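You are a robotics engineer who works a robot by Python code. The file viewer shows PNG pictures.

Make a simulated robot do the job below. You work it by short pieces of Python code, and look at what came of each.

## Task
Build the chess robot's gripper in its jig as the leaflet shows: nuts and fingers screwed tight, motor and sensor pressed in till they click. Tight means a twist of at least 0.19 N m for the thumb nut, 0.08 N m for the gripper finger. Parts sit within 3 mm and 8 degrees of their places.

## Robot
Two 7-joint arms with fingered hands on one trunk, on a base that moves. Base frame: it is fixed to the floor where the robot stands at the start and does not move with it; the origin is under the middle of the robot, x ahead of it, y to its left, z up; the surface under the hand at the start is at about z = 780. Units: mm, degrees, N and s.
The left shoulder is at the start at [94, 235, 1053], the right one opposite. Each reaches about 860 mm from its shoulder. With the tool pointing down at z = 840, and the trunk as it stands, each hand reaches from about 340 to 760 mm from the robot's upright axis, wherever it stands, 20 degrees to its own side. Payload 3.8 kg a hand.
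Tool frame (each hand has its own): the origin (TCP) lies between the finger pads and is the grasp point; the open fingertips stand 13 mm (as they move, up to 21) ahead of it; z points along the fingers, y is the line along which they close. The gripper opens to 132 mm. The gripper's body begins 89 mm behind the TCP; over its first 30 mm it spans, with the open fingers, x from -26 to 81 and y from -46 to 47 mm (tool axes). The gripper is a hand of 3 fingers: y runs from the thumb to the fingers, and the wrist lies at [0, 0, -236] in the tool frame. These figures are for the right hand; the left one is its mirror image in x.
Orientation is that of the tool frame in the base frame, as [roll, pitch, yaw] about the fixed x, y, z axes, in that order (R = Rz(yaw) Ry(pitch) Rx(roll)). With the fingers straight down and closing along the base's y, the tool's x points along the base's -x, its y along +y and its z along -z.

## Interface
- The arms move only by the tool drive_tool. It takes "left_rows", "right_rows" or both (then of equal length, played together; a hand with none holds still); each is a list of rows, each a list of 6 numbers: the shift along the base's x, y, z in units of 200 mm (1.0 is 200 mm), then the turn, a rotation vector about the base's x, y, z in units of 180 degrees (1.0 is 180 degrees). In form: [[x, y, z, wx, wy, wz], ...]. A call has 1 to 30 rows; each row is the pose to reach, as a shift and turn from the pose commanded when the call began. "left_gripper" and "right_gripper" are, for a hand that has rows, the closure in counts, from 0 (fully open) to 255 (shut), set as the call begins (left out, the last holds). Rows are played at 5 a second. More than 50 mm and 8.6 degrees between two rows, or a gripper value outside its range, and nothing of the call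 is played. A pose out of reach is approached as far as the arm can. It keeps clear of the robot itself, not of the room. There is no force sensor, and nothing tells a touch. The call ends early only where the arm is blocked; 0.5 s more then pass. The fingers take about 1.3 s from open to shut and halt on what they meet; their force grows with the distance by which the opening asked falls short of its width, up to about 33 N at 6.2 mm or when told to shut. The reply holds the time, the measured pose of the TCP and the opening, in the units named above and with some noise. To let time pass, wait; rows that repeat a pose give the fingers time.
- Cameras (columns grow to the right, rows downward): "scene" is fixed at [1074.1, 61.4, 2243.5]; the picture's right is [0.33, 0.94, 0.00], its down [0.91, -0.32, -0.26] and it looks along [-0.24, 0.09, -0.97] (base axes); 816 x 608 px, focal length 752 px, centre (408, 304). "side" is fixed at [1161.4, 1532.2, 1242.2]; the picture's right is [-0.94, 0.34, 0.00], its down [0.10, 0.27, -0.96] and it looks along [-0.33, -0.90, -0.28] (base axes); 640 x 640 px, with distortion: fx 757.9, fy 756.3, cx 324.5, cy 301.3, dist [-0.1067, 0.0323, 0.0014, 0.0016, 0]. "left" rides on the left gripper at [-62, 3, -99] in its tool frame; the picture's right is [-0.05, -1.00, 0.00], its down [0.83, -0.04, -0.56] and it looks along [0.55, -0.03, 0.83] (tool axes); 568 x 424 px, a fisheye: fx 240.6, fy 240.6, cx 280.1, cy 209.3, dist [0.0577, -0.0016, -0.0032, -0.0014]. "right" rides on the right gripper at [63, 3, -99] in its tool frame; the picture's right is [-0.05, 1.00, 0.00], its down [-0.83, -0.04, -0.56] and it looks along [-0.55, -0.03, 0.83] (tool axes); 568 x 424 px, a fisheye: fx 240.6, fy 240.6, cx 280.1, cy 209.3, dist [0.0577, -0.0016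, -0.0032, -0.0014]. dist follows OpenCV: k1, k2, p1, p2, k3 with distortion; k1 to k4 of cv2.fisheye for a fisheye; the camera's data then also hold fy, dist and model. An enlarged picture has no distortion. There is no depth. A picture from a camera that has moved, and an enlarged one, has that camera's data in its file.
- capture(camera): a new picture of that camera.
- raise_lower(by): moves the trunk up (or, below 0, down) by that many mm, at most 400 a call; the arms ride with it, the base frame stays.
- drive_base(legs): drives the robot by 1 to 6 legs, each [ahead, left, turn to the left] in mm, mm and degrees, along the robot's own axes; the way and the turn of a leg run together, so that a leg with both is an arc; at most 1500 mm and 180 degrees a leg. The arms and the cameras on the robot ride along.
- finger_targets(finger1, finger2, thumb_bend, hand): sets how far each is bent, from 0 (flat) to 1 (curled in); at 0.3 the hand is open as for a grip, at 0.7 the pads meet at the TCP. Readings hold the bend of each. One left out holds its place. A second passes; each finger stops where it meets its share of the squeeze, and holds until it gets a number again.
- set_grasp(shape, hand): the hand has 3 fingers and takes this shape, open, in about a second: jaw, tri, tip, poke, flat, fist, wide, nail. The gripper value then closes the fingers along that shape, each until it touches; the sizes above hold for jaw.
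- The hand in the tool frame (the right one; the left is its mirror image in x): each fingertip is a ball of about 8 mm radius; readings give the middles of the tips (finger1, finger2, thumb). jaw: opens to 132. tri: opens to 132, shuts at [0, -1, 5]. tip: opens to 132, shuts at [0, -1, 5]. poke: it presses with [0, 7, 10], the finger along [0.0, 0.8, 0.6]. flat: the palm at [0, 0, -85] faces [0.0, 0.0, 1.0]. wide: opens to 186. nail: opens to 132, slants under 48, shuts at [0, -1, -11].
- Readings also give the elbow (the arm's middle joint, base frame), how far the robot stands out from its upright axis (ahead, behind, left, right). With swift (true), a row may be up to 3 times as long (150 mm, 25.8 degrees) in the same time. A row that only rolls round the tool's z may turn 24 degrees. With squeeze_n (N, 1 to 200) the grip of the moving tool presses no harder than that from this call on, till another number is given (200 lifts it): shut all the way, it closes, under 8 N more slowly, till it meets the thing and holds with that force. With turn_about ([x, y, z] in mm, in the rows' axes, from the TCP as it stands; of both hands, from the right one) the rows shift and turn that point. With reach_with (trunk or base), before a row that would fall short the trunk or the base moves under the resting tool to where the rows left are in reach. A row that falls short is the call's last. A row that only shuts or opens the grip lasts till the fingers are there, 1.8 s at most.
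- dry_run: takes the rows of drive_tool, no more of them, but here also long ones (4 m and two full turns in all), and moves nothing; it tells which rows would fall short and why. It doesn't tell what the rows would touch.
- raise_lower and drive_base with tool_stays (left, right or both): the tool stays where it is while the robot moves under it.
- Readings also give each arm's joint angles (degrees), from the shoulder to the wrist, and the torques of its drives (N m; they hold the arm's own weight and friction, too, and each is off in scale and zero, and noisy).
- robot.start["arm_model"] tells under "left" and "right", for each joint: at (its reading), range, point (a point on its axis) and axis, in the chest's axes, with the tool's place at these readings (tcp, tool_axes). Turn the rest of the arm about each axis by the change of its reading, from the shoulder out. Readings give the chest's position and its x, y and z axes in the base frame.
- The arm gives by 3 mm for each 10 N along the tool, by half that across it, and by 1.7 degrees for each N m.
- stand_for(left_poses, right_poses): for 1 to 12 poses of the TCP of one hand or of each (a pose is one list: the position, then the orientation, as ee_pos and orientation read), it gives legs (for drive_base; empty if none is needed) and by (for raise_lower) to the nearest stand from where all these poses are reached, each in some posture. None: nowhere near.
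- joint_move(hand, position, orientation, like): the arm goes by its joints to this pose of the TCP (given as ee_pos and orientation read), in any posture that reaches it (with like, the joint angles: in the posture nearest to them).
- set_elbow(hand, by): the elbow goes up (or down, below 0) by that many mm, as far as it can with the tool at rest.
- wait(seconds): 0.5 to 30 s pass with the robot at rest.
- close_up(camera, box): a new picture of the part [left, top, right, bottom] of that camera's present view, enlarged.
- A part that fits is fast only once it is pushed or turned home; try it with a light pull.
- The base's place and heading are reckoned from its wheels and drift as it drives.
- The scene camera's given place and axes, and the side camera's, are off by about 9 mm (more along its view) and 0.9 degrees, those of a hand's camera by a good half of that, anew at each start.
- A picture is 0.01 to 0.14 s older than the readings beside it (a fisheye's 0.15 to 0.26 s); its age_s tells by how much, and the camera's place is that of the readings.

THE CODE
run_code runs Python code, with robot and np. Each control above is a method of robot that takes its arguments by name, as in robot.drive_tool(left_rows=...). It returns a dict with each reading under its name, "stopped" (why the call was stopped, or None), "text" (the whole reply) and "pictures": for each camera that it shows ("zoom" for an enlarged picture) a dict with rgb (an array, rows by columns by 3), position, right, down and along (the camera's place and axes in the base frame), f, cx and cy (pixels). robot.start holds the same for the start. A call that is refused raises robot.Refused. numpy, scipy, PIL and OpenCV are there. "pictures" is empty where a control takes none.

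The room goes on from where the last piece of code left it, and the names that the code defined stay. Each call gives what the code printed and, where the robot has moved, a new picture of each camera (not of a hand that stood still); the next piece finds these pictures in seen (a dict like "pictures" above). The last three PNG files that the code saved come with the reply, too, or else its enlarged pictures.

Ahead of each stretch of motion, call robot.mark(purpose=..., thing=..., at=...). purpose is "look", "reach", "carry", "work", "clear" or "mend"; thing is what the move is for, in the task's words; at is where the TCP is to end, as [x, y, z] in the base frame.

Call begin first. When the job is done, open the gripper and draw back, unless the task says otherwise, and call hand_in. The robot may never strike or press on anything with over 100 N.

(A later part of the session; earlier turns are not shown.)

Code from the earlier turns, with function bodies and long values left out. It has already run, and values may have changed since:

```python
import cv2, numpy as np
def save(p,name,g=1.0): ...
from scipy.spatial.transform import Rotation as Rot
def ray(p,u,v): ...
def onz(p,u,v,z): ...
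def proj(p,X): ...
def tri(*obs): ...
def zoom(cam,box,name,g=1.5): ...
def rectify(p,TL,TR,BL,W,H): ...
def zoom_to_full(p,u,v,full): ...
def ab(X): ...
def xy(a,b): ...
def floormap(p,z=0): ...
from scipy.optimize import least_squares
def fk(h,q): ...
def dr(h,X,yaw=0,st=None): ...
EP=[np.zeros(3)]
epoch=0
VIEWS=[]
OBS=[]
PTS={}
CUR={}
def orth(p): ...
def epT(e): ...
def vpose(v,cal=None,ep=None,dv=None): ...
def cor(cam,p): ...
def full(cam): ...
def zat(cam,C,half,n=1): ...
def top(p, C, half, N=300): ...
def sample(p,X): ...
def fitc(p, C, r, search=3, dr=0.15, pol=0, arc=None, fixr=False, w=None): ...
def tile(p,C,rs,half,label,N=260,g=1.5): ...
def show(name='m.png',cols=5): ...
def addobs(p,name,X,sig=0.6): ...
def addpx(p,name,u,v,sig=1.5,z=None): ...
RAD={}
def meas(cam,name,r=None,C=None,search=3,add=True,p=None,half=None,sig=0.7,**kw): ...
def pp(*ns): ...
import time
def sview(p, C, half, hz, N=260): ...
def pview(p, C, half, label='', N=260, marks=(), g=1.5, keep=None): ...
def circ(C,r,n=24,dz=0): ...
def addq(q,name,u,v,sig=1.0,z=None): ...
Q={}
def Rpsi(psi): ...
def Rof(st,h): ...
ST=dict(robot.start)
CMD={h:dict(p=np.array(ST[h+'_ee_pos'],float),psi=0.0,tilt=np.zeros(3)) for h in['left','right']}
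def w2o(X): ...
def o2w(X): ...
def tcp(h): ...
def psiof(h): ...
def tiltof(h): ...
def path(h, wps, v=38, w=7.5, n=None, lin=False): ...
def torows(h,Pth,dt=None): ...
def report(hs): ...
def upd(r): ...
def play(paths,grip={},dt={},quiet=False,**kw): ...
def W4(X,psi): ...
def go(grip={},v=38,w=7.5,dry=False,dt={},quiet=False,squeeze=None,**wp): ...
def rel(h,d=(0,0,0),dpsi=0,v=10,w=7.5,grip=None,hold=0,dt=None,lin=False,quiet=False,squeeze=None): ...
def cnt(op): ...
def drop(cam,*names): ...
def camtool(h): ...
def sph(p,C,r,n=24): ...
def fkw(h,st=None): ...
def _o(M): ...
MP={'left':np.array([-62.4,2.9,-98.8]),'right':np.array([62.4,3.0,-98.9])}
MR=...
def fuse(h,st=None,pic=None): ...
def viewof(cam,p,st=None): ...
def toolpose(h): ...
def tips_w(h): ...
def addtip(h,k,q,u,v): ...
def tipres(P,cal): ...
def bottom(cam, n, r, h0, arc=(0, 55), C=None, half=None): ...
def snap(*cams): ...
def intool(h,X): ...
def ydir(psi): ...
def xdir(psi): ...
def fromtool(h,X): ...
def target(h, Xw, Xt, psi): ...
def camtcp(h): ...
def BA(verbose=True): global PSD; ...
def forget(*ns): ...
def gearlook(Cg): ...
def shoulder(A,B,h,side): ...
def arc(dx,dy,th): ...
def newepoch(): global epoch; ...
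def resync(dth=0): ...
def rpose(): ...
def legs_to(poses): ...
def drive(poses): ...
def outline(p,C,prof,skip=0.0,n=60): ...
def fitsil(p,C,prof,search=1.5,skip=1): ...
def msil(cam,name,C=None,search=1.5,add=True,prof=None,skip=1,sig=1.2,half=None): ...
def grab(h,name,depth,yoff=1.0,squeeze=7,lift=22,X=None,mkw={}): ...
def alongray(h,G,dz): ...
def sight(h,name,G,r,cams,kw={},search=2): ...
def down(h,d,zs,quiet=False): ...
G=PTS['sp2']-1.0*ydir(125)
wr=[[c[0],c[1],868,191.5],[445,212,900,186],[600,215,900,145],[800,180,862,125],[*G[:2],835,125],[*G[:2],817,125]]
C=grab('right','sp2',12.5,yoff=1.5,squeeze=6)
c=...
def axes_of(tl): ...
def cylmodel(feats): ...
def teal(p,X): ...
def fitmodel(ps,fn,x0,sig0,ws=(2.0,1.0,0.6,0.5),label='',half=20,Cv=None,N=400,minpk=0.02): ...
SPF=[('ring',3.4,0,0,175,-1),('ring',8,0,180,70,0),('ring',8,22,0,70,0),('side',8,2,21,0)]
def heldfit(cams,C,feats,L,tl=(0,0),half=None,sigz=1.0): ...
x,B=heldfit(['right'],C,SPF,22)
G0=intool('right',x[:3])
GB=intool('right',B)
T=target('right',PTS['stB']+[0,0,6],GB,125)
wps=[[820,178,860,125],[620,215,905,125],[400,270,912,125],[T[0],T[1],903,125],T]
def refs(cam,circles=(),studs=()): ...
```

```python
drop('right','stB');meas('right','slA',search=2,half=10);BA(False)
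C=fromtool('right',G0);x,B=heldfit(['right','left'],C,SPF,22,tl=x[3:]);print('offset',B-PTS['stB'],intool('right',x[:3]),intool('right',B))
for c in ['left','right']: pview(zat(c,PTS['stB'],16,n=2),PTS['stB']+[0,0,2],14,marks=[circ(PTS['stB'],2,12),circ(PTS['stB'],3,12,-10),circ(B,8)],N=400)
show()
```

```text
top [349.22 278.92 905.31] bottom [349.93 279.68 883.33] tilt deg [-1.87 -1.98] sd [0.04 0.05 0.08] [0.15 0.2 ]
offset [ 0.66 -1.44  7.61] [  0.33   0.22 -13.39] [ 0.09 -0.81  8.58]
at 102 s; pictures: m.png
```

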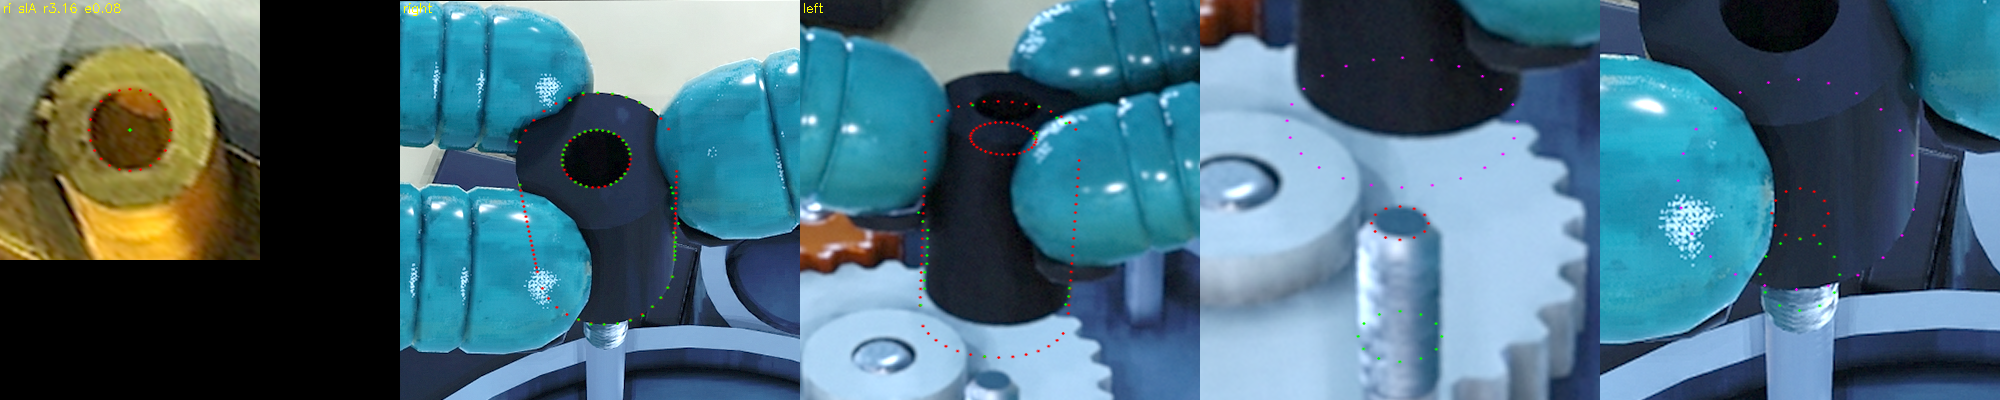

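```python
old=viewof('right',CUR['right']);snap('left','right','scene');print(old,viewof('right',CUR['right']),VIEWS[old]['dv'],camtcp('right'),fkw('right')[0],ST['right_ee_pos'],CMD['right']['p'],ST['chest position'])
def heldtri(name,cams,C,feats,L,tl,sigz=4):
    # each camera alone gives rays to the top and bottom; BA ties them
    PTS[name]=np.array(C,float);PTS[name+'B']=C-L*axes_of(tl)[2]
    for c in cams:
        p=zat(c,C-[0,0,L/2],L/2+max(f[1] for f in feats)+6,n=2);C0=C.copy()
        if c!=cams[0]:
            # slide along the first camera's ray to find the best start
            d=C-cor(cams[0],CUR[cams[0]])['position'];d/=np.linalg.norm(d);X,Nn,_=cylmodel(feats)(np.array([*C,*tl]),p);ss=np.arange(-6,6.1,0.25)
            e=[(np.sqrt(np.linalg.norm(sample(p,X+s*d-0.3*Nn)-sample(p,X+s*d+0.3*Nn),axis=1))*~teal(p,X+s*d-0.7*Nn)*~teal(p,X+s*d+0.7*Nn)).mean() for s in ss];C0=C+ss[np.argmax(e)]*d
        x,sd=fitmodel([p],cylmodel(feats),[*C0,*tl],np.array([1.5,1.5,1.5,0.05,0.05]),half=L/2+10)
        addobs(p,name,x[:3],1.5);addobs(p,name+'B',x[:3]-L*axes_of(x[3:])[2],1.5)
    BA(False);T_,B_=PTS[name].copy(),PTS[name+'B'].copy();a=T_-B_;print('top',T_,'bottom',B_,'len %.1f'%np.linalg.norm(a),'tilt',np.degrees(a[:2]/a[2]));return T_,B_
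refs('left',['cup'],['stB'])
Tp,B=heldtri('hs',['right','left'],x[:3],SPF,22,x[3:]);print('offset',B-PTS['stB'],intool('right',Tp),intool('right',B),VIEWS[viewof('right',CUR['right'])]['dv'],VIEWS[viewof('left',CUR['left'])]['dv']);show()
```

```text
76 76 [-0.25 -0.53  2.11 -0.01 -0.02  0.02] [350.73 279.21 890.04] [349.63 280.23 889.86] [348.9, 279.8, 889.5] [348.86 280.84 890.68] [108.8, 19.0, 1046.5]
top [350.08 277.29 907.95] bottom [350.57 278.35 886.01] len 22.0 tilt [-1.27 -2.75]
offset [ 1.26 -2.78 10.32] [  2.12   0.37 -16.01] [ 1.51 -0.63  5.93] [-0.32 -0.59  2.13 -0.   -0.03  0.04] [ 0.02  0.11 -0.05 -0.01  0.02  0.02]
at 102 s; pictures: m.png
```

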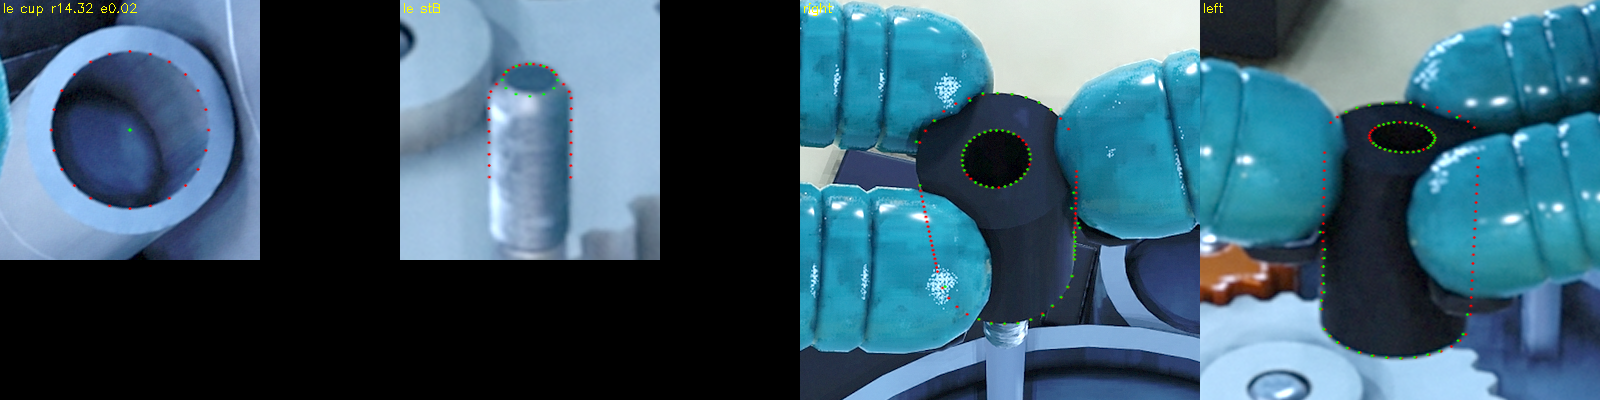

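```python
used={o['vi'] for o in OBS}
for i,v in enumerate(VIEWS):
    if i in used and v['cam'] in MP: print(i,v['cam'],v['ep'],v['tcp'].round(0),v['dv'],sum(o['vi']==i for o in OBS))
BA()
T=tips_w('right')
for c in ['left','right']:
  for k in range(3):
    p=zat(c,T[k],16,n=2);Q[c,k]=pview(p,T[k],16,c,marks=[sph(p,T[k],7.4 if k<2 else 8.6)],N=400)
show(cols=3)
p=zat('right',PTS['gearhub'],18,n=2);print(p['f'],p['cx'],p['cy'],fitc(p,PTS['gearhub'],11,1),fitc(p,PTS['gearhub'],4.4,1,pol=-1))
p=zat('right',PTS['rim'],70,n=2);print(p['f'],p['cx'],p['cy'],fitc(p,PTS['rim'],64.3,1,dr=0.02,pol=-1),PTS['rim'],PTS['gearhub'])
```

```text
2 left 0 [ 527.  275. 1001.] [ 0.09 -0.22  0.55  0.02  0.    0.06] 12
3 right 0 [ 352. -119. 1073.] [-0.02  0.21 -0.14  0.01  0.01  0.02] 16
4 left 0 [317. 413. 910.] [-0.11 -0.27 -0.08 -0.01 -0.01 -0.04] 7
5 right 0 [656. -42. 890.] [ 0.5  -0.34 -0.25 -0.01  0.   -0.02] 6
8 right 0 [680. -37. 796.] [ 0.07  0.12  0.03  0.   -0.    0.  ] 1
13 right 0 [391. 245. 881.] [-0.71 -0.03 -0.73  0.01  0.04  0.02] 5
19 right 0 [345.  70. 925.] [ 0.16 -0.03 -0.44 -0.03 -0.    0.  ] 6
20 left 0 [320. 411. 817.] [-0.22  0.   -0.26  0.01  0.01 -0.01] 1
39 left 0 [387. 244. 865.] [ 0.28  0.11  0.05  0.   -0.01 -0.  ] 1
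55 left 0 [388. 242. 857.] [ 0.18  0.38  0.43  0.02 -0.05 -0.1 ] 3
59 left 0 [387. 260. 985.] [-0.43 -0.03 -0.92  0.01  0.04  0.  ] 5
60 right 0 [355. -20. 985.] [ 0.28 -0.04  0.01 -0.   -0.01 -0.02] 1
61 left 1 [116. 445. 985.] [ 0.3   0.44  0.27  0.01 -0.03  0.07] 4
62 right 1 [316. 247. 985.] [ 0.03  0.76 -0.    0.04  0.01  0.02] 3
67 left 1 [271. 420. 934.] [-0.22 -0.36  0.04 -0.01  0.   -0.01] 4
68 right 1 [420. 213. 859.] [ 0.19 -0.36 -0.53 -0.07  0.03 -0.1 ] 3
75 left 1 [271. 420. 934.] [ 0.02  0.11 -0.05 -0.01  0.02  0.02] 4
76 right 1 [350. 280. 890.] [-0.32 -0.59  2.13 -0.   -0.03  0.04] 6
scene [ 5.19 -4.72 17.56  0.68  0.9  -0.22] +- [3.91 3.84 2.34 0.14 0.15 0.07]
side [ 1.97  2.55 -3.8   0.11  0.1   0.28] +- [3.83 3.43 4.82 0.13 0.15 0.23]
left [ 5.9   1.51 -2.78  0.02 -0.08  0.09] +- [0.48 0.47 0.71 0.08 0.09 0.08]
right [ 1.18  3.55 -2.54  0.42 -0.11  0.46] +- [0.38 0.44 0.72 0.07 0.08 0.08]
EP [array([-0.23,  0.15,  0.03])]
rms 0.54 bad []
1074.8 423.5 928.9 (array([387.86, 243.73, 842.61]), np.float64(10.952650953593277), np.float64(0.02545965037107578)) (array([387.88, 243.79, 842.61]), np.float64(4.358882719221161), np.float64(0.008660167299075816))
467.8 359.9 582.2 (array([388.28, 243.66, 829.74]), np.float64(63.67302416645655), np.float64(0.02711434292333692)) [388.42 243.77 829.74] [387.84 243.74 842.61]
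at 102 s; pictures: m.png
```

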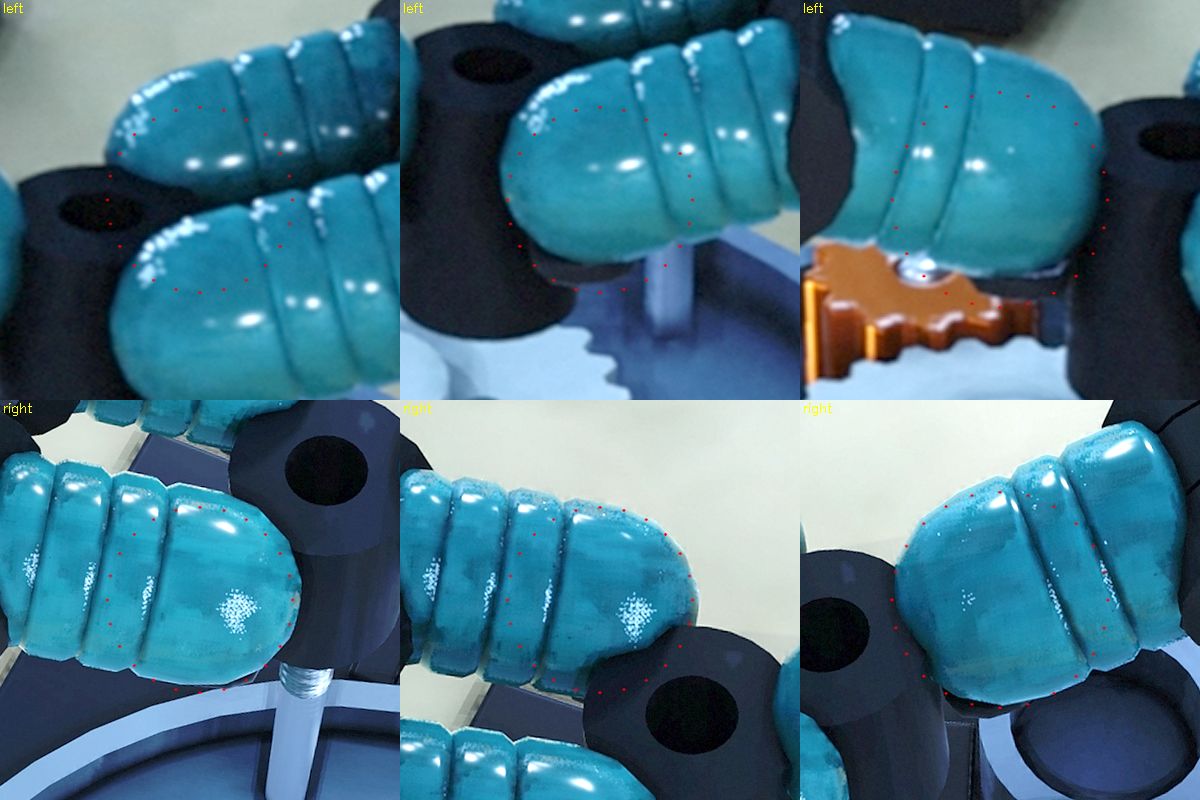

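```python
def settle(*cams):
    upd(robot.wait(seconds=0.5));snap(*cams)
def dropview(vi): OBS[:]=[o for o in OBS if o['vi']!=vi]
forget('hs','hsB');dropview(76)
settle('left','right','scene');VIEWS[viewof('right',CUR['right'])]['dv']=np.zeros(6)
refs('right',['gearhub'],['stA','stC']);meas('right','rim',search=2);meas('right','slA',search=2,half=10);refs('left',['cup'],['stB']);BA(False)
Tp,B=heldtri('hs',['right','left'],fromtool('right',G0),SPF,22,x[3:]);print('offset',B-PTS['stB'],intool('right',Tp),intool('right',B),VIEWS[viewof('right',CUR['right'])]['dv'],VIEWS[viewof('left',CUR['left'])]['dv']);show()
```

```text
top [349.48 279.14 904.13] bottom [350.07 280.09 882.12] len 22.0 tilt [-1.53 -2.45]
offset [ 0.77 -0.98  6.19] [  0.74   0.19 -13.75] [ 0.31 -0.83  8.27] [-0.27  0.04  0.08 -0.01 -0.01  0.01] [-0.12 -0.11  0.16 -0.01  0.01  0.  ]
at 103 s; pictures: scene, side, m.png
```

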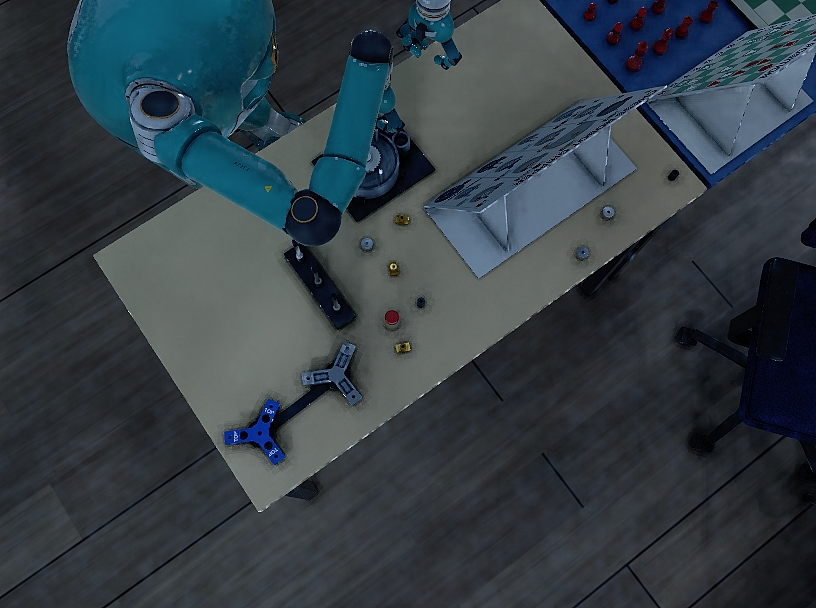

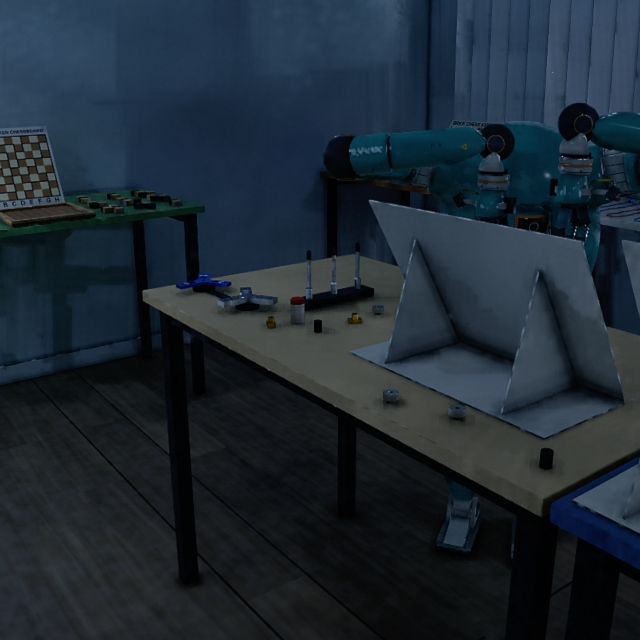

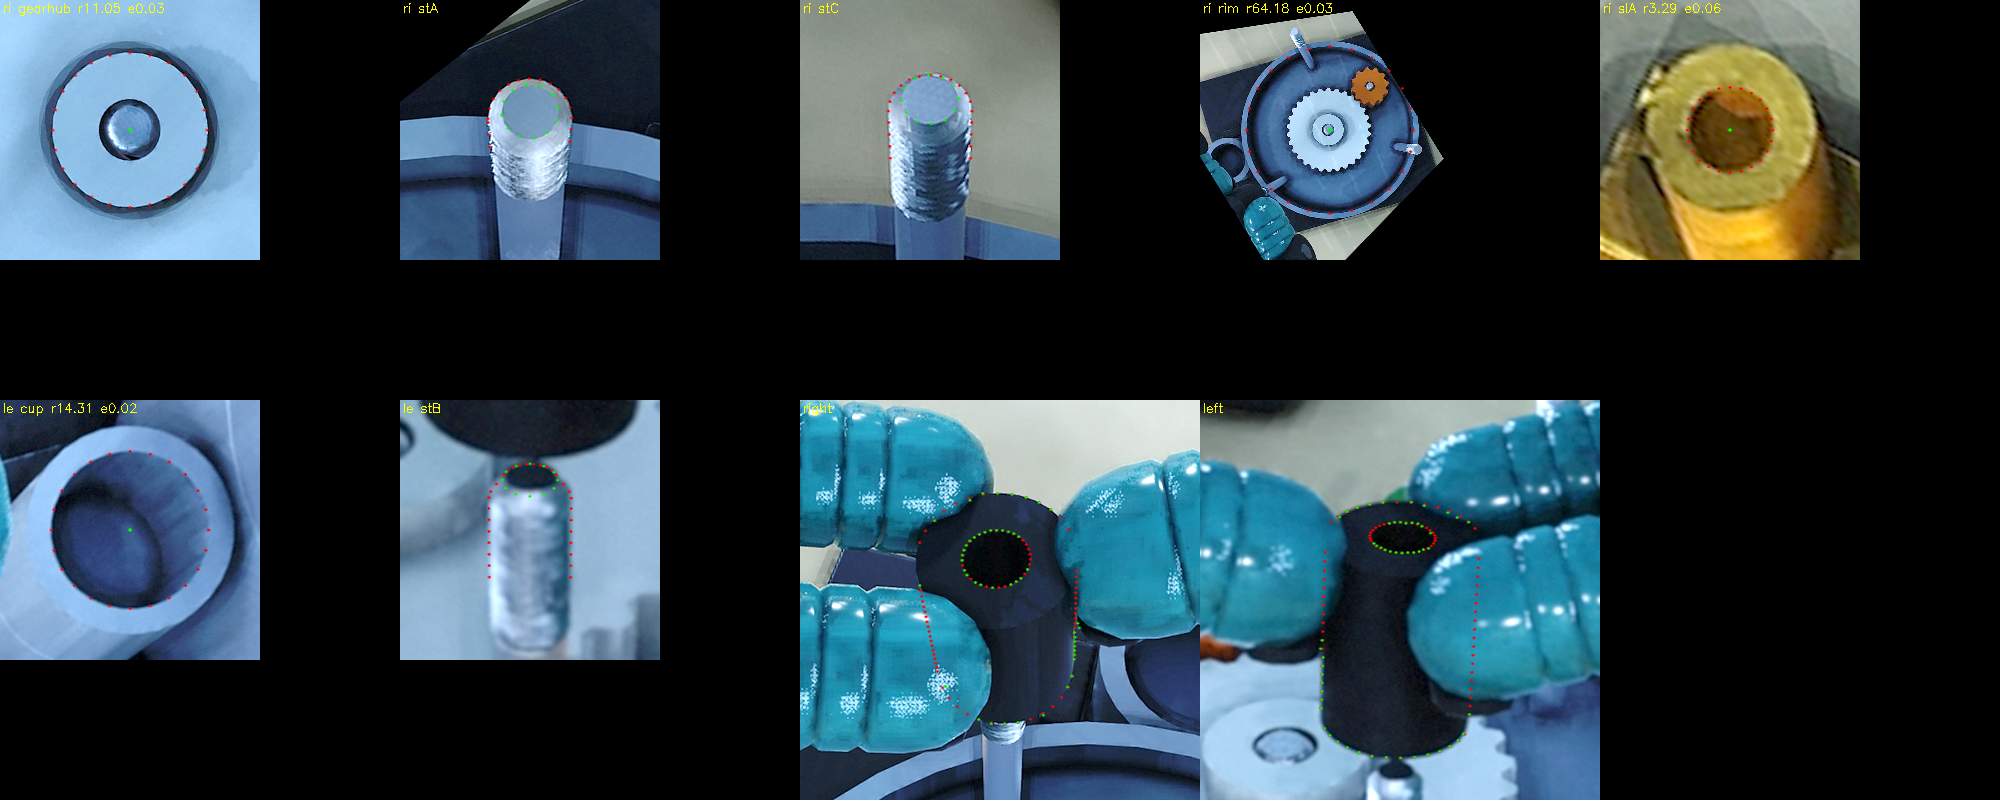

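```python
TILT={'left':np.zeros(3),'right':np.zeros(3)}   # commanded lean, tool frame, degrees
def insert(h,Bw,Pw,zs,axis=None,quiet=False):
    # bring the held point Bw over Pw (leaning the hand so that axis stands upright) in the first two rows, then go down by zs
    t,R=toolpose(h);Re,_=epT(EP[epoch]);w=np.zeros(3)
    if axis is not None: a=np.array(axis,float)/np.linalg.norm(axis);w=np.array([a[1],-a[0],0.])
    d=np.array(Pw)-(t+Rot.from_rotvec(w).apply(np.array(Bw)-t));d[2]=0;d=Re.T@d;w=Re.T@w;c=CMD[h]['p'].copy();rows=[]
    for i,z in enumerate(zs):
        k=min(1,(i+1)/1.5);rows.append([float(v) for v in [*((d*k+[0,0,-z])/200),*(w*k/np.pi)]])
    r=upd(robot.drive_tool(**{h+'_rows':rows}));TILT[h]=TILT[h]+Rpsi(CMD[h]['psi']).inv().apply(np.degrees(w));CMD[h]['p']=c+d+[0,0,-zs[-1]]
    if r.get('stopped'): CMD[h]['p']=fuse(h)[0]
    if not quiet: report([h])
def untilt(h):
    w=-Rpsi(CMD[h]['psi']).apply(TILT[h]);TILT[h]=np.zeros(3);return {h:w}
def ramp(first,total,slow=2.2,fast=9):
    zs=[];z=0
    while z<first: z+=slow;zs.append(z)
    n=int(np.ceil((total-z)/fast))+1;u=(1-np.cos(np.pi*(np.arange(1,n+1)/n*0.85+0.15)))/2;u=(u-(1-np.cos(np.pi*0.15))/2)/(1-(1-np.cos(np.pi*0.15))/2)
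    return zs+list(z+(total-z)*u)
def torows(h,Pth,dt=None):
    c=CMD[h];rows=[]
    for i,q in enumerate(Pth):
        R=Rot.from_euler('z',q[3]-c['psi'],degrees=True)
        if dt is not None: R=R*Rot.from_rotvec(np.radians(dt)*min(1,(i+1)/min(len(Pth),6)))
        rows.append([float(x) for x in [*((q[:3]-c['p'])/200),*(R.as_rotvec()/np.pi)]])
    return rows
G0=intool('right',Tp);forget('hs','hsB');tz=toolpose('right')[0][2]
insert('right',B,PTS['stB'],ramp(11,tz-838),axis=Tp-B)
settle('left','right')
C=fromtool('right',G0);print(C-PTS['stB'])
for c in ['left','right']: pview(zat(c,C,34,n=2),C,32,marks=[circ(C,3.4,24)],N=500)
show()
```

```text
right tcp [348.43 282.18 837.7 ] psi 125.06 err [ 0.29 -0.18 -0.59] tilt [-1.17 -2.16] open 4.8
   q [113.0, 45.7, -70.2, 115.0, 94.6, -92.8, -69.1] tq [14.96, 3.65, 5.86, -0.28, -0.5, 0.31, -0.11] tips [[11.8, 9.7, -10.8], [-12.5, 7.4, -10.6], [0.2, -13.9, -12.0]] elbow [583.6, 99.1, 1062.1]
[  0.1    1.18 -24.47]
at 106 s; pictures: scene, right, side, m.png
```

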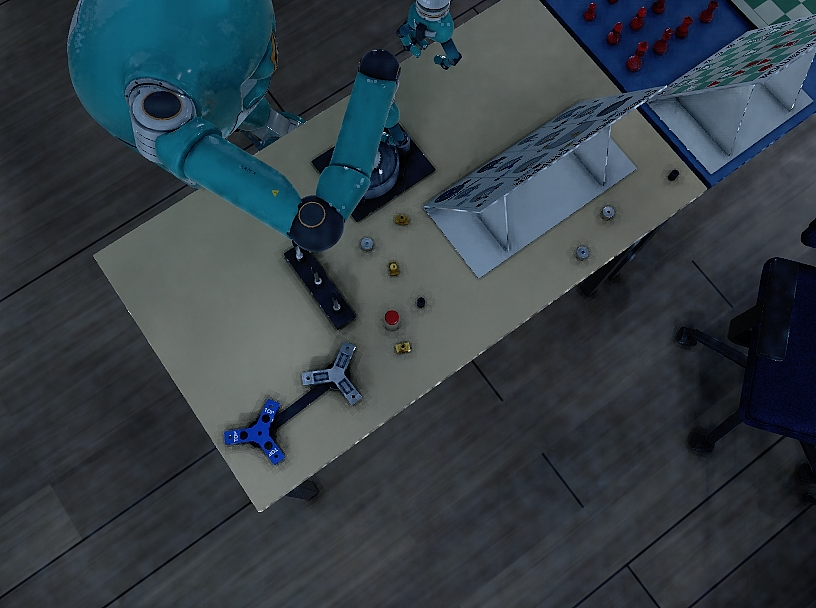

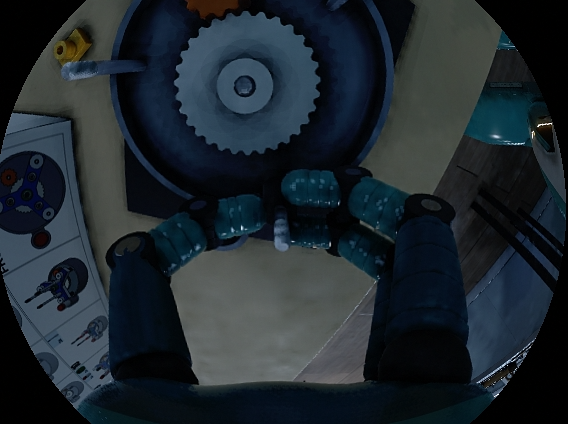

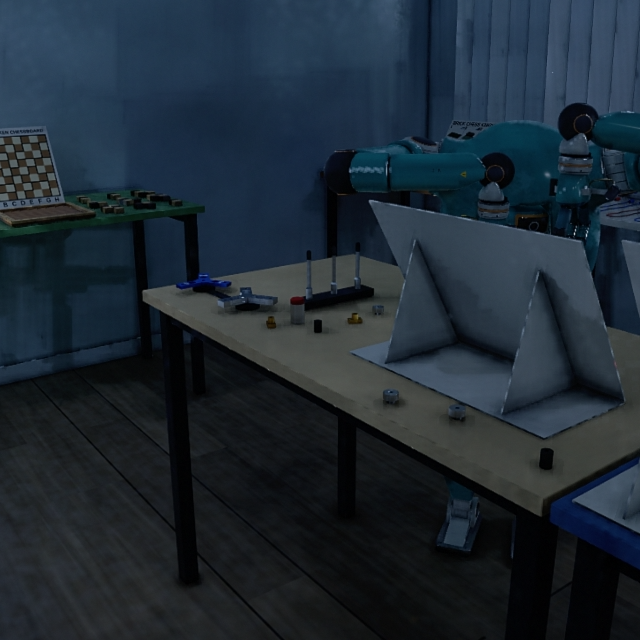

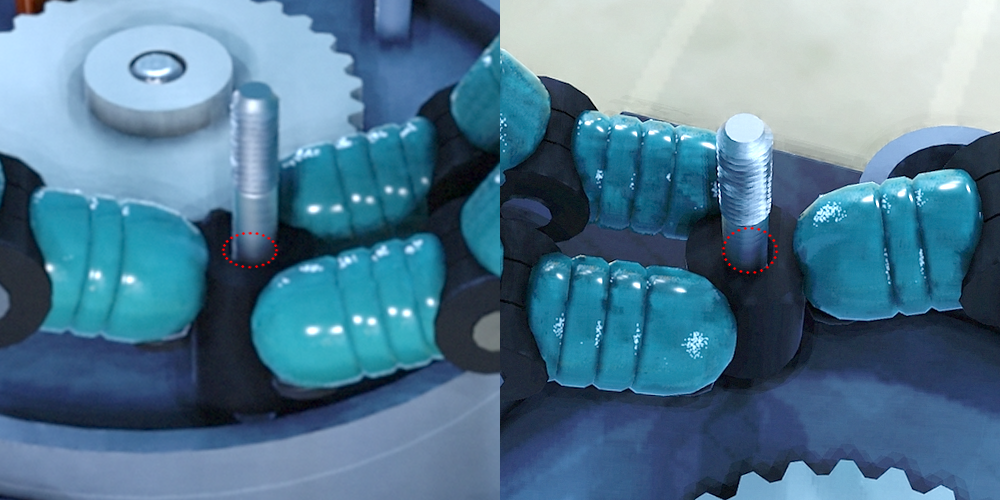

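```python
def release(h,op,thing,up=0.5):
    robot.mark(purpose='clear',thing=thing,at=[*(o2w(CMD[h]['p'])+[0,0,60])]);rel(h,[0,0,up],grip=cnt(op),hold=1,quiet=True);return o2w(CMD[h]['p'])
c=release('right',28,'spacer');G=PTS['sp1']-1.5*ydir(125)
robot.mark(purpose='reach',thing='spacer',at=[*G[:2],789])
wr=[[c[0],c[1],870,125],[c[0]+12,c[1]-3,900,125],[480,240,905,125],[660,240,872,125],[*G[:2],838,125],[*G[:2],817,125]]
go(right=wr,dt=untilt('right'))
settle('right')
RAD['sp1']=(3.4,dict(pol=-1,dr=0.06));print(meas('right','sp1',search=3,half=12));meas('right','motor',search=2,r=14.2,dr=0.02,add=False)
BA(False);print(intool('right',PTS['sp1']))
C=grab('right','sp1',12.5,yoff=1.5,squeeze=6)
x,B=heldfit(['right'],C,SPF,22);G0=intool('right',x[:3]);GB=intool('right',B);print(G0,GB);show()
```

```text
right tcp [701.94 254.88 815.2 ] psi 125.10 err [ 0.06  2.14 -1.8 ] tilt [0.3  0.09] open 26.7
   q [101.1, 71.0, -66.6, 80.1, 91.0, -89.4, -130.8] tq [14.25, 6.92, 5.96, 1.03, -0.02, 0.05, -0.14] tips [[11.7, 22.4, -11.0], [-12.1, 22.3, -11.0], [0.0, -24.3, -12.1]] elbow [641.2, -41.9, 1056.6]
(array([700.11, 252.52, 801.74]), np.float64(3.3631014169805877))
[ 1.66  2.8  13.77]
shift [  0.02  -2.09 -26.27]
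right tcp [702.77 250.55 790.6 ] psi 125.10 err [ 0.84  0.13 -0.13] tilt [0.3  0.09] open 6.1
   q [98.4, 70.8, -66.8, 80.7, 89.8, -86.7, -130.7] tq [14.68, 7.31, 5.98, 0.7, 0.07, -0.02, -0.17] tips [[11.9, 7.1, -11.5], [-11.8, 10.5, -11.4], [0.4, -13.6, -12.0]] elbow [641.5, -41.6, 1045.2]
closed [ -1.71  -0.34 -11.04] 3.395776463552891
lifted [ -1.86   0.68 -11.05] 3.317455318059652 5.3 [[11.9, 7.1, -11.5], [-11.4, 10.2, -10.0], [0.4, -13.6, -12.0]]
top [700.49 252.79 824.43] bottom [702.54 252.69 802.52] tilt deg [-5.37  0.27] sd [0.09 0.16 0.25] [0.18 0.21]
[ -1.58   0.72 -11.52] [-0.36 -0.77 10.4 ]
at 115 s; pictures: scene, right, side, m.png
```

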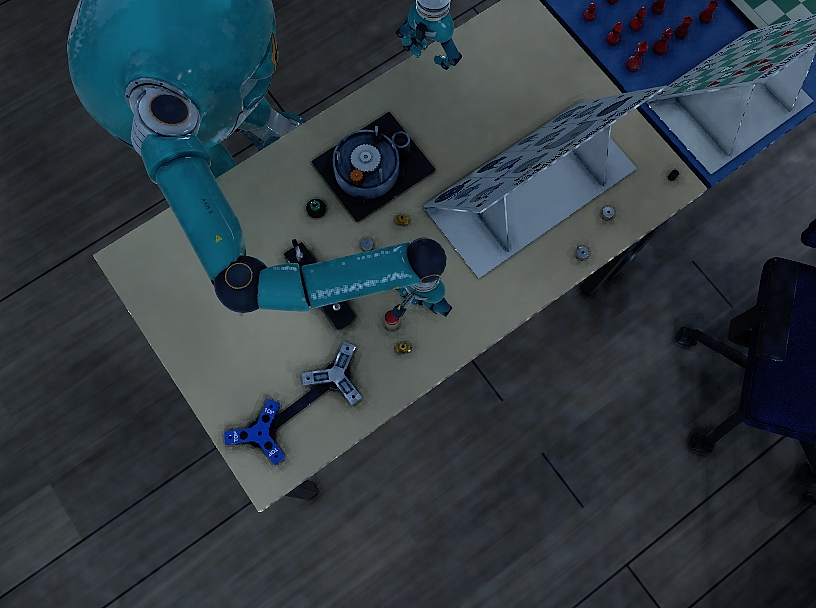

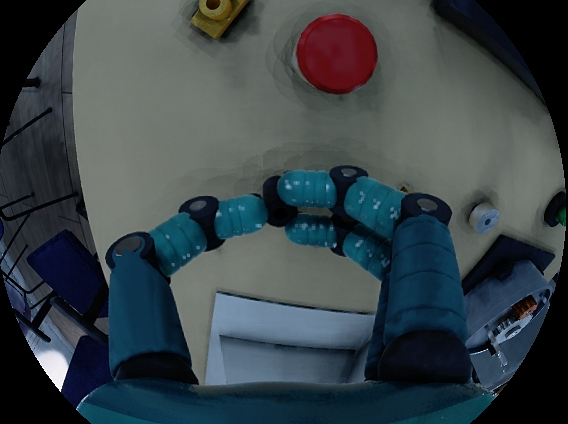

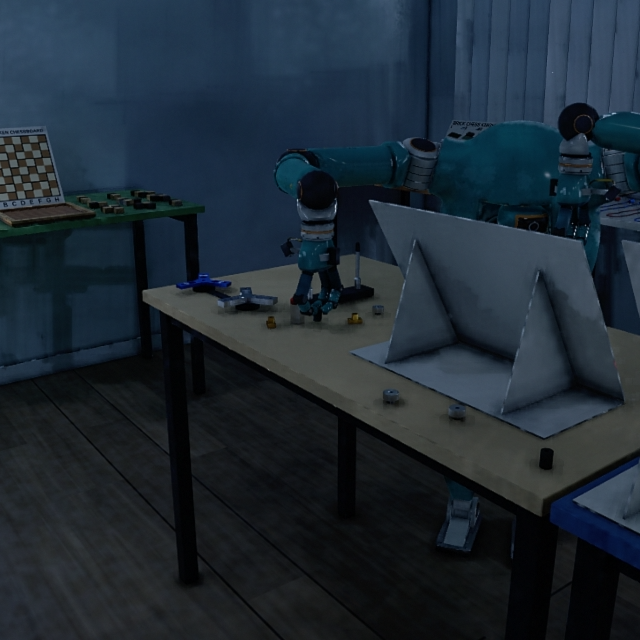

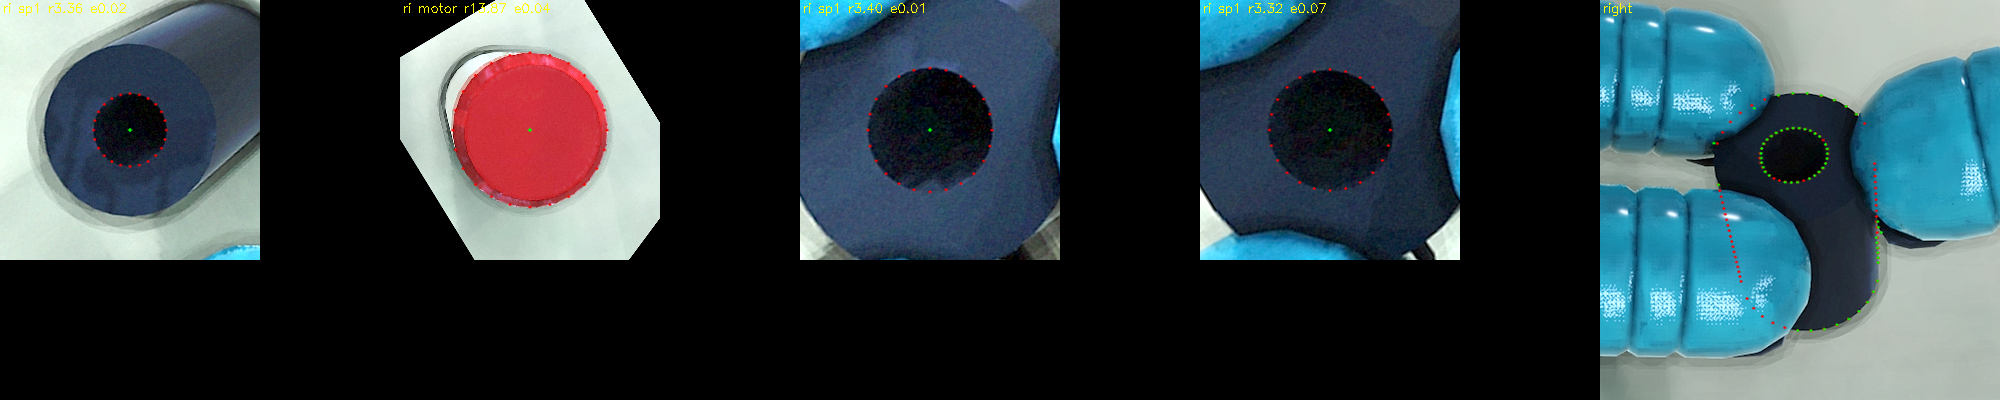

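```python
RES={'left':[],'right':[]};FREE={'left':True,'right':True}
def viewof(cam,p,st=None):
    key=np.concatenate([p['position'],p['right'],p['along']])
    for i,v in enumerate(VIEWS):
        if v['cam']==cam and np.allclose(v['key'],key,atol=1e-6): return i
    v=dict(cam=cam,key=key,pos=np.array(p['position'],float),R=orth(p),ep=epoch,dv=np.zeros(6))
    if cam in MP:
        t,R=fuse(cam,st,p);v['fused']=t.copy();v['cmd']=CMD[cam]['p'].copy();e=t-CMD[cam]['p']
        if FREE[cam] and np.linalg.norm(e)<4:
            rs=[q for q in RES[cam] if q[0]==epoch]
            if not rs or np.linalg.norm(rs[-1][2]-CMD[cam]['p'])>3: RES[cam].append((epoch,e,CMD[cam]['p'].copy()));rs.append(RES[cam][-1])
            off=np.sum([q[1] for q in rs],0)/(len(rs)+1);t=0.5*t+0.5*(CMD[cam]['p']+off)
        v.update(pos=t+R@MP[cam],R=R@MR[cam],tcp=t,tR=R)
    VIEWS.append(v);return len(VIEWS)-1
forget('sp1')
T=target('right',PTS['stA']+[0,0,6],GB,125);c=o2w(CMD['right']['p'])
robot.mark(purpose='carry',thing='spacer',at=[T[0],T[1],841])
wps=[[c[0]-15,c[1]-3,865,125],[580,225,905,125],[420,198,912,125],[T[0],T[1],904,125],T]
go(dry=True,right=wps);go(right=wps)
settle('left','right','scene')
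meas('right','sensor',search=2,half=10);refs('right',[],['stB']);refs('left',['cup'],['stA']);BA(False)
Tp,B=heldtri('hs',['right','left'],fromtool('right',G0),SPF,22,x[3:]);print('offset',B-PTS['stA'],intool('right',Tp),intool('right',B),VIEWS[viewof('right',CUR['right'])]['dv'],VIEWS[viewof('left',CUR['left'])]['dv']);show(cols=3)
```

```text
13 rows; every row is in reach
right tcp [374.98 191.68 892.3 ] psi 125.00 err [-0.14  1.27 -0.06] tilt [0.05 0.28] open 5.2
   q [114.9, 61.9, -62.8, 134.6, 103.6, -94.3, -63.5] tq [11.62, 4.4, 5.07, -0.69, 0.01, 0.01, -0.23] tips [[11.9, 7.1, -11.5], [-12.4, 9.8, -11.6], [0.4, -13.6, -12.0]] elbow [620.1, 21.7, 1102.2]
top [372.84 193.12 904.41] bottom [374.82 192.57 882.63] len 21.9 tilt [-5.22  1.46]
offset [-0.74  1.38  6.87] [ -2.3    0.6  -10.85] [-0.6  -0.63 10.93] [-0.21  0.06  1.2   0.02  0.01 -0.  ] [ 0.28 -0.03  0.13 -0.01 -0.01  0.02]
at 119 s; pictures: scene, right, side, m.png
```

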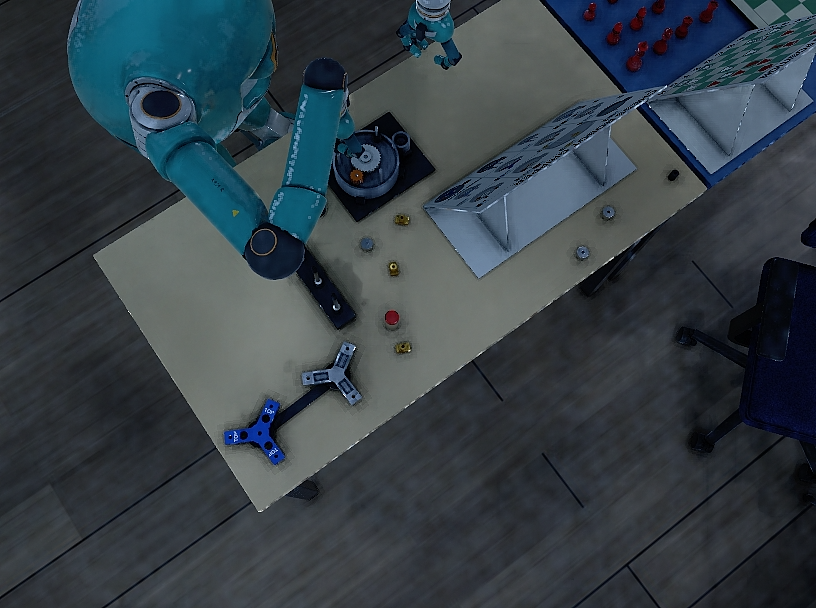

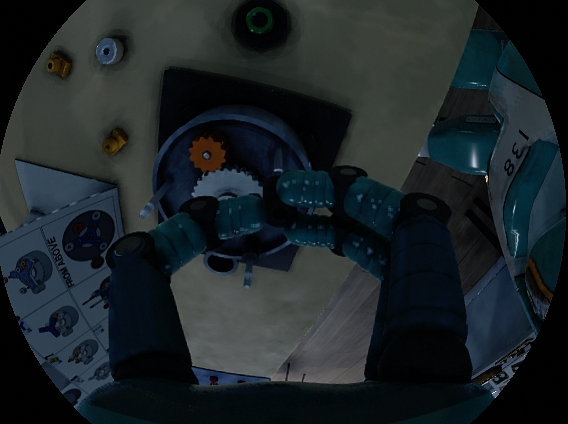

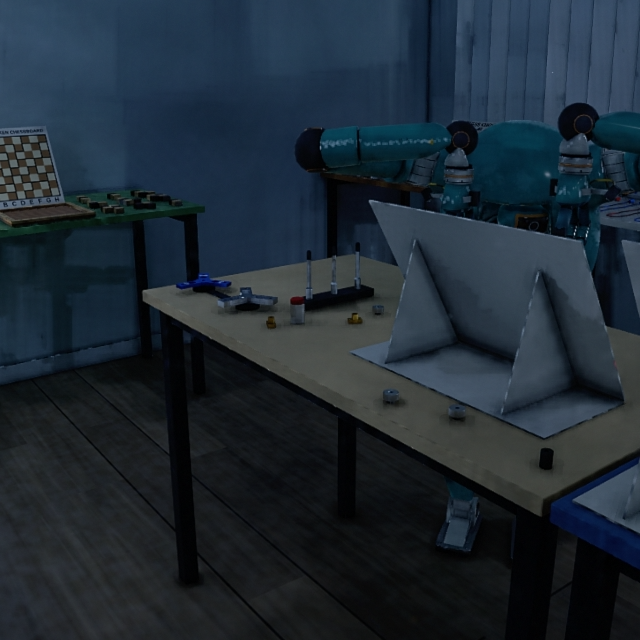

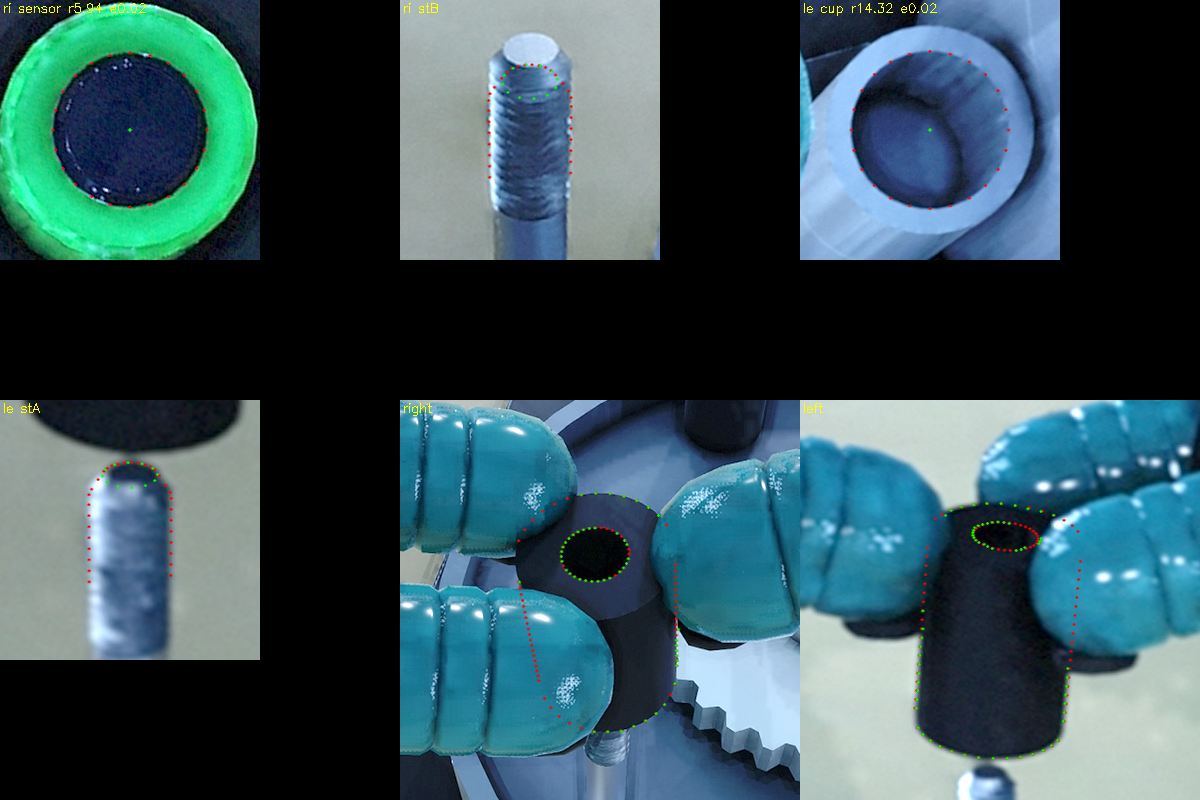

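```python
def fitsil(p,C,prof,search=1.5,skip=1):
    C=np.array(C,float);X,N,B=outline(p,C,prof,skip);px=np.linalg.norm(C-p['position'])/p['f'];best=np.zeros(2)
    up=(X-C)@B[1]<abs(prof[1][1])*np.sqrt(1-((C-p['position'])[2]/np.linalg.norm(C-p['position']))**2)+0.1
    X2=circ(C,prof[0][0],30);N2=(X2-C)/prof[0][0];N2=N2@B.T@B;N2/=np.linalg.norm(N2,axis=1)[:,None]
    for rng,h in [(search,max(search/8,px)),(search/5,max(0.08,0.9*px)),(search/20,max(0.08,0.9*px))]:
        g=np.linspace(-rng,rng,17);G=best+np.stack(np.meshgrid(g,g),-1).reshape(-1,2);Y=X+(G@B)[:,None];Y2=X2+(G@B)[:,None]
        e=np.sqrt(np.linalg.norm(sample(p,Y-h*N)-sample(p,Y+h*N),axis=-1));e2=np.sqrt(np.linalg.norm(sample(p,Y2-h*N2)-sample(p,Y2+h*N2),axis=-1))
        o=sample(p,Y[:,up]+(0.5+2*px)*N[up]);i_=sample(p,C+(G@B)[:,None]+0.5*(X2-C))
        sc_=e[:,up].mean(1)+0.6*e[:,~up].mean(1)+0.7*e2.mean(1)-0.7*np.sqrt(np.linalg.norm(i_.std(1),axis=-1));best=G[sc_.argmax()]
    return C+best@B,X+best@B
drop('right','stB');forget('hs','hsB');BA(False)
print(msil('right','stB',search=2.5)-PTS['stB']);print(msil('right','stC',search=2.5)-PTS['stC']);BA(False)
Tp,B=heldtri('hs',['right','left'],fromtool('right',G0),SPF,22,x[3:]);print('offset',B-PTS['stA'],intool('right',Tp),intool('right',B),VIEWS[viewof('right',CUR['right'])]['dv'],VIEWS[viewof('left',CUR['left'])]['dv']);show(cols=4)
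```

```text
[-0.02  0.51  0.62]
[0.3  0.32 0.41]
top [373.63 191.85 903.99] bottom [375.47 191.49 882.17] len 21.9 tilt [-4.81  0.94]
offset [-0.15  0.3   6.22] [ -1.25   0.64 -12.25] [ 0.19 -0.58  9.57] [-0.13 -0.14 -0.56 -0.02 -0.02  0.01] [ 0.27 -0.02  0.11 -0.01 -0.    0.02]
at 119 s; pictures: m.png
```

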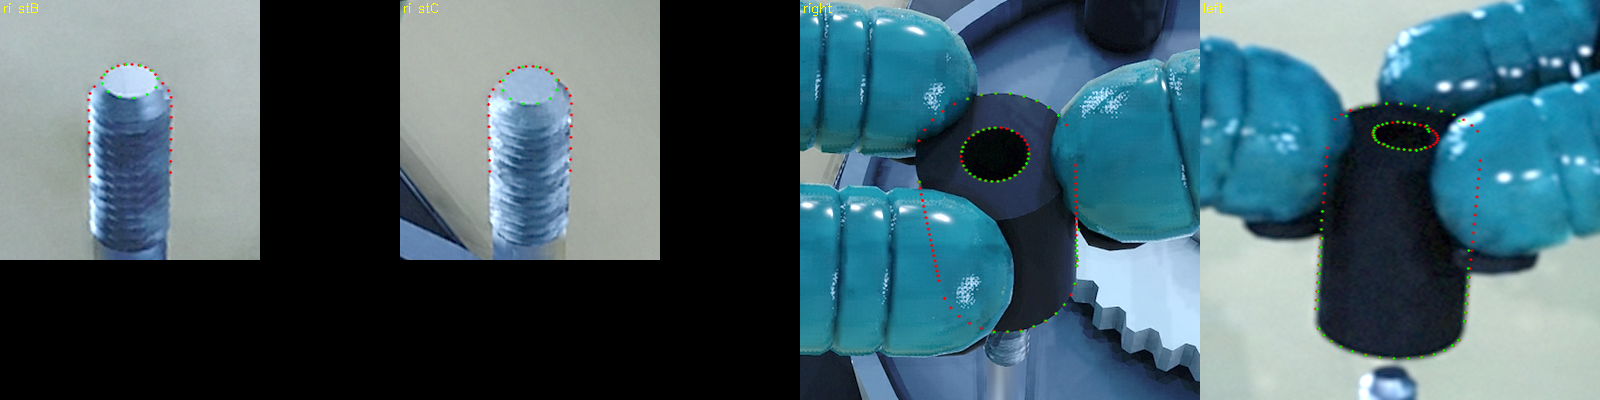

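```python
G0=intool('right',Tp);forget('hs','hsB');tz=toolpose('right')[0][2]
insert('right',B,PTS['stA'],ramp(11,tz-847),axis=Tp-B)
settle('left','right')
C=fromtool('right',G0);print(C-PTS['stA'])
for c in ['left','right']: pview(zat(c,C,34,n=2),C,32,marks=[circ(C,3.4,24)],N=500)
show()
psc=cor('scene',CUR['scene'])
for n,u,v,z in [('seat1',765,260,470),('seat2',742,420,470),('wheel',685,337,30),('wheel',700,445,30),('arm',752,305,650),('arm',732,340,650)]: print(n,ab(onz(psc,u,v,z)))
```

```text
right tcp [376.55 190.53 847.9 ] psi 125.19 err [0.41 0.53 0.28] tilt [-4.49  1.36] open 5.1
   q [106.6, 64.3, -63.9, 136.1, 97.0, -88.2, -67.0] tq [11.4, 5.69, 3.92, -0.23, -0.1, -0.65, -0.18] tips [[11.9, 7.1, -11.5], [-12.4, 9.8, -11.6], [0.4, -13.6, -12.0]] elbow [632.1, 3.2, 1067.0]
[  0.36  -0.02 -16.45]
seat1 [ 810.21 1301.58]
seat2 [1069.32  982.83]
wheel [ 859.16 1209.57]
wheel [1126.31 1029.92]
arm [ 865.67 1092.94]
arm [ 898.18 1003.22]
at 122 s; pictures: scene, right, side, m.png
```

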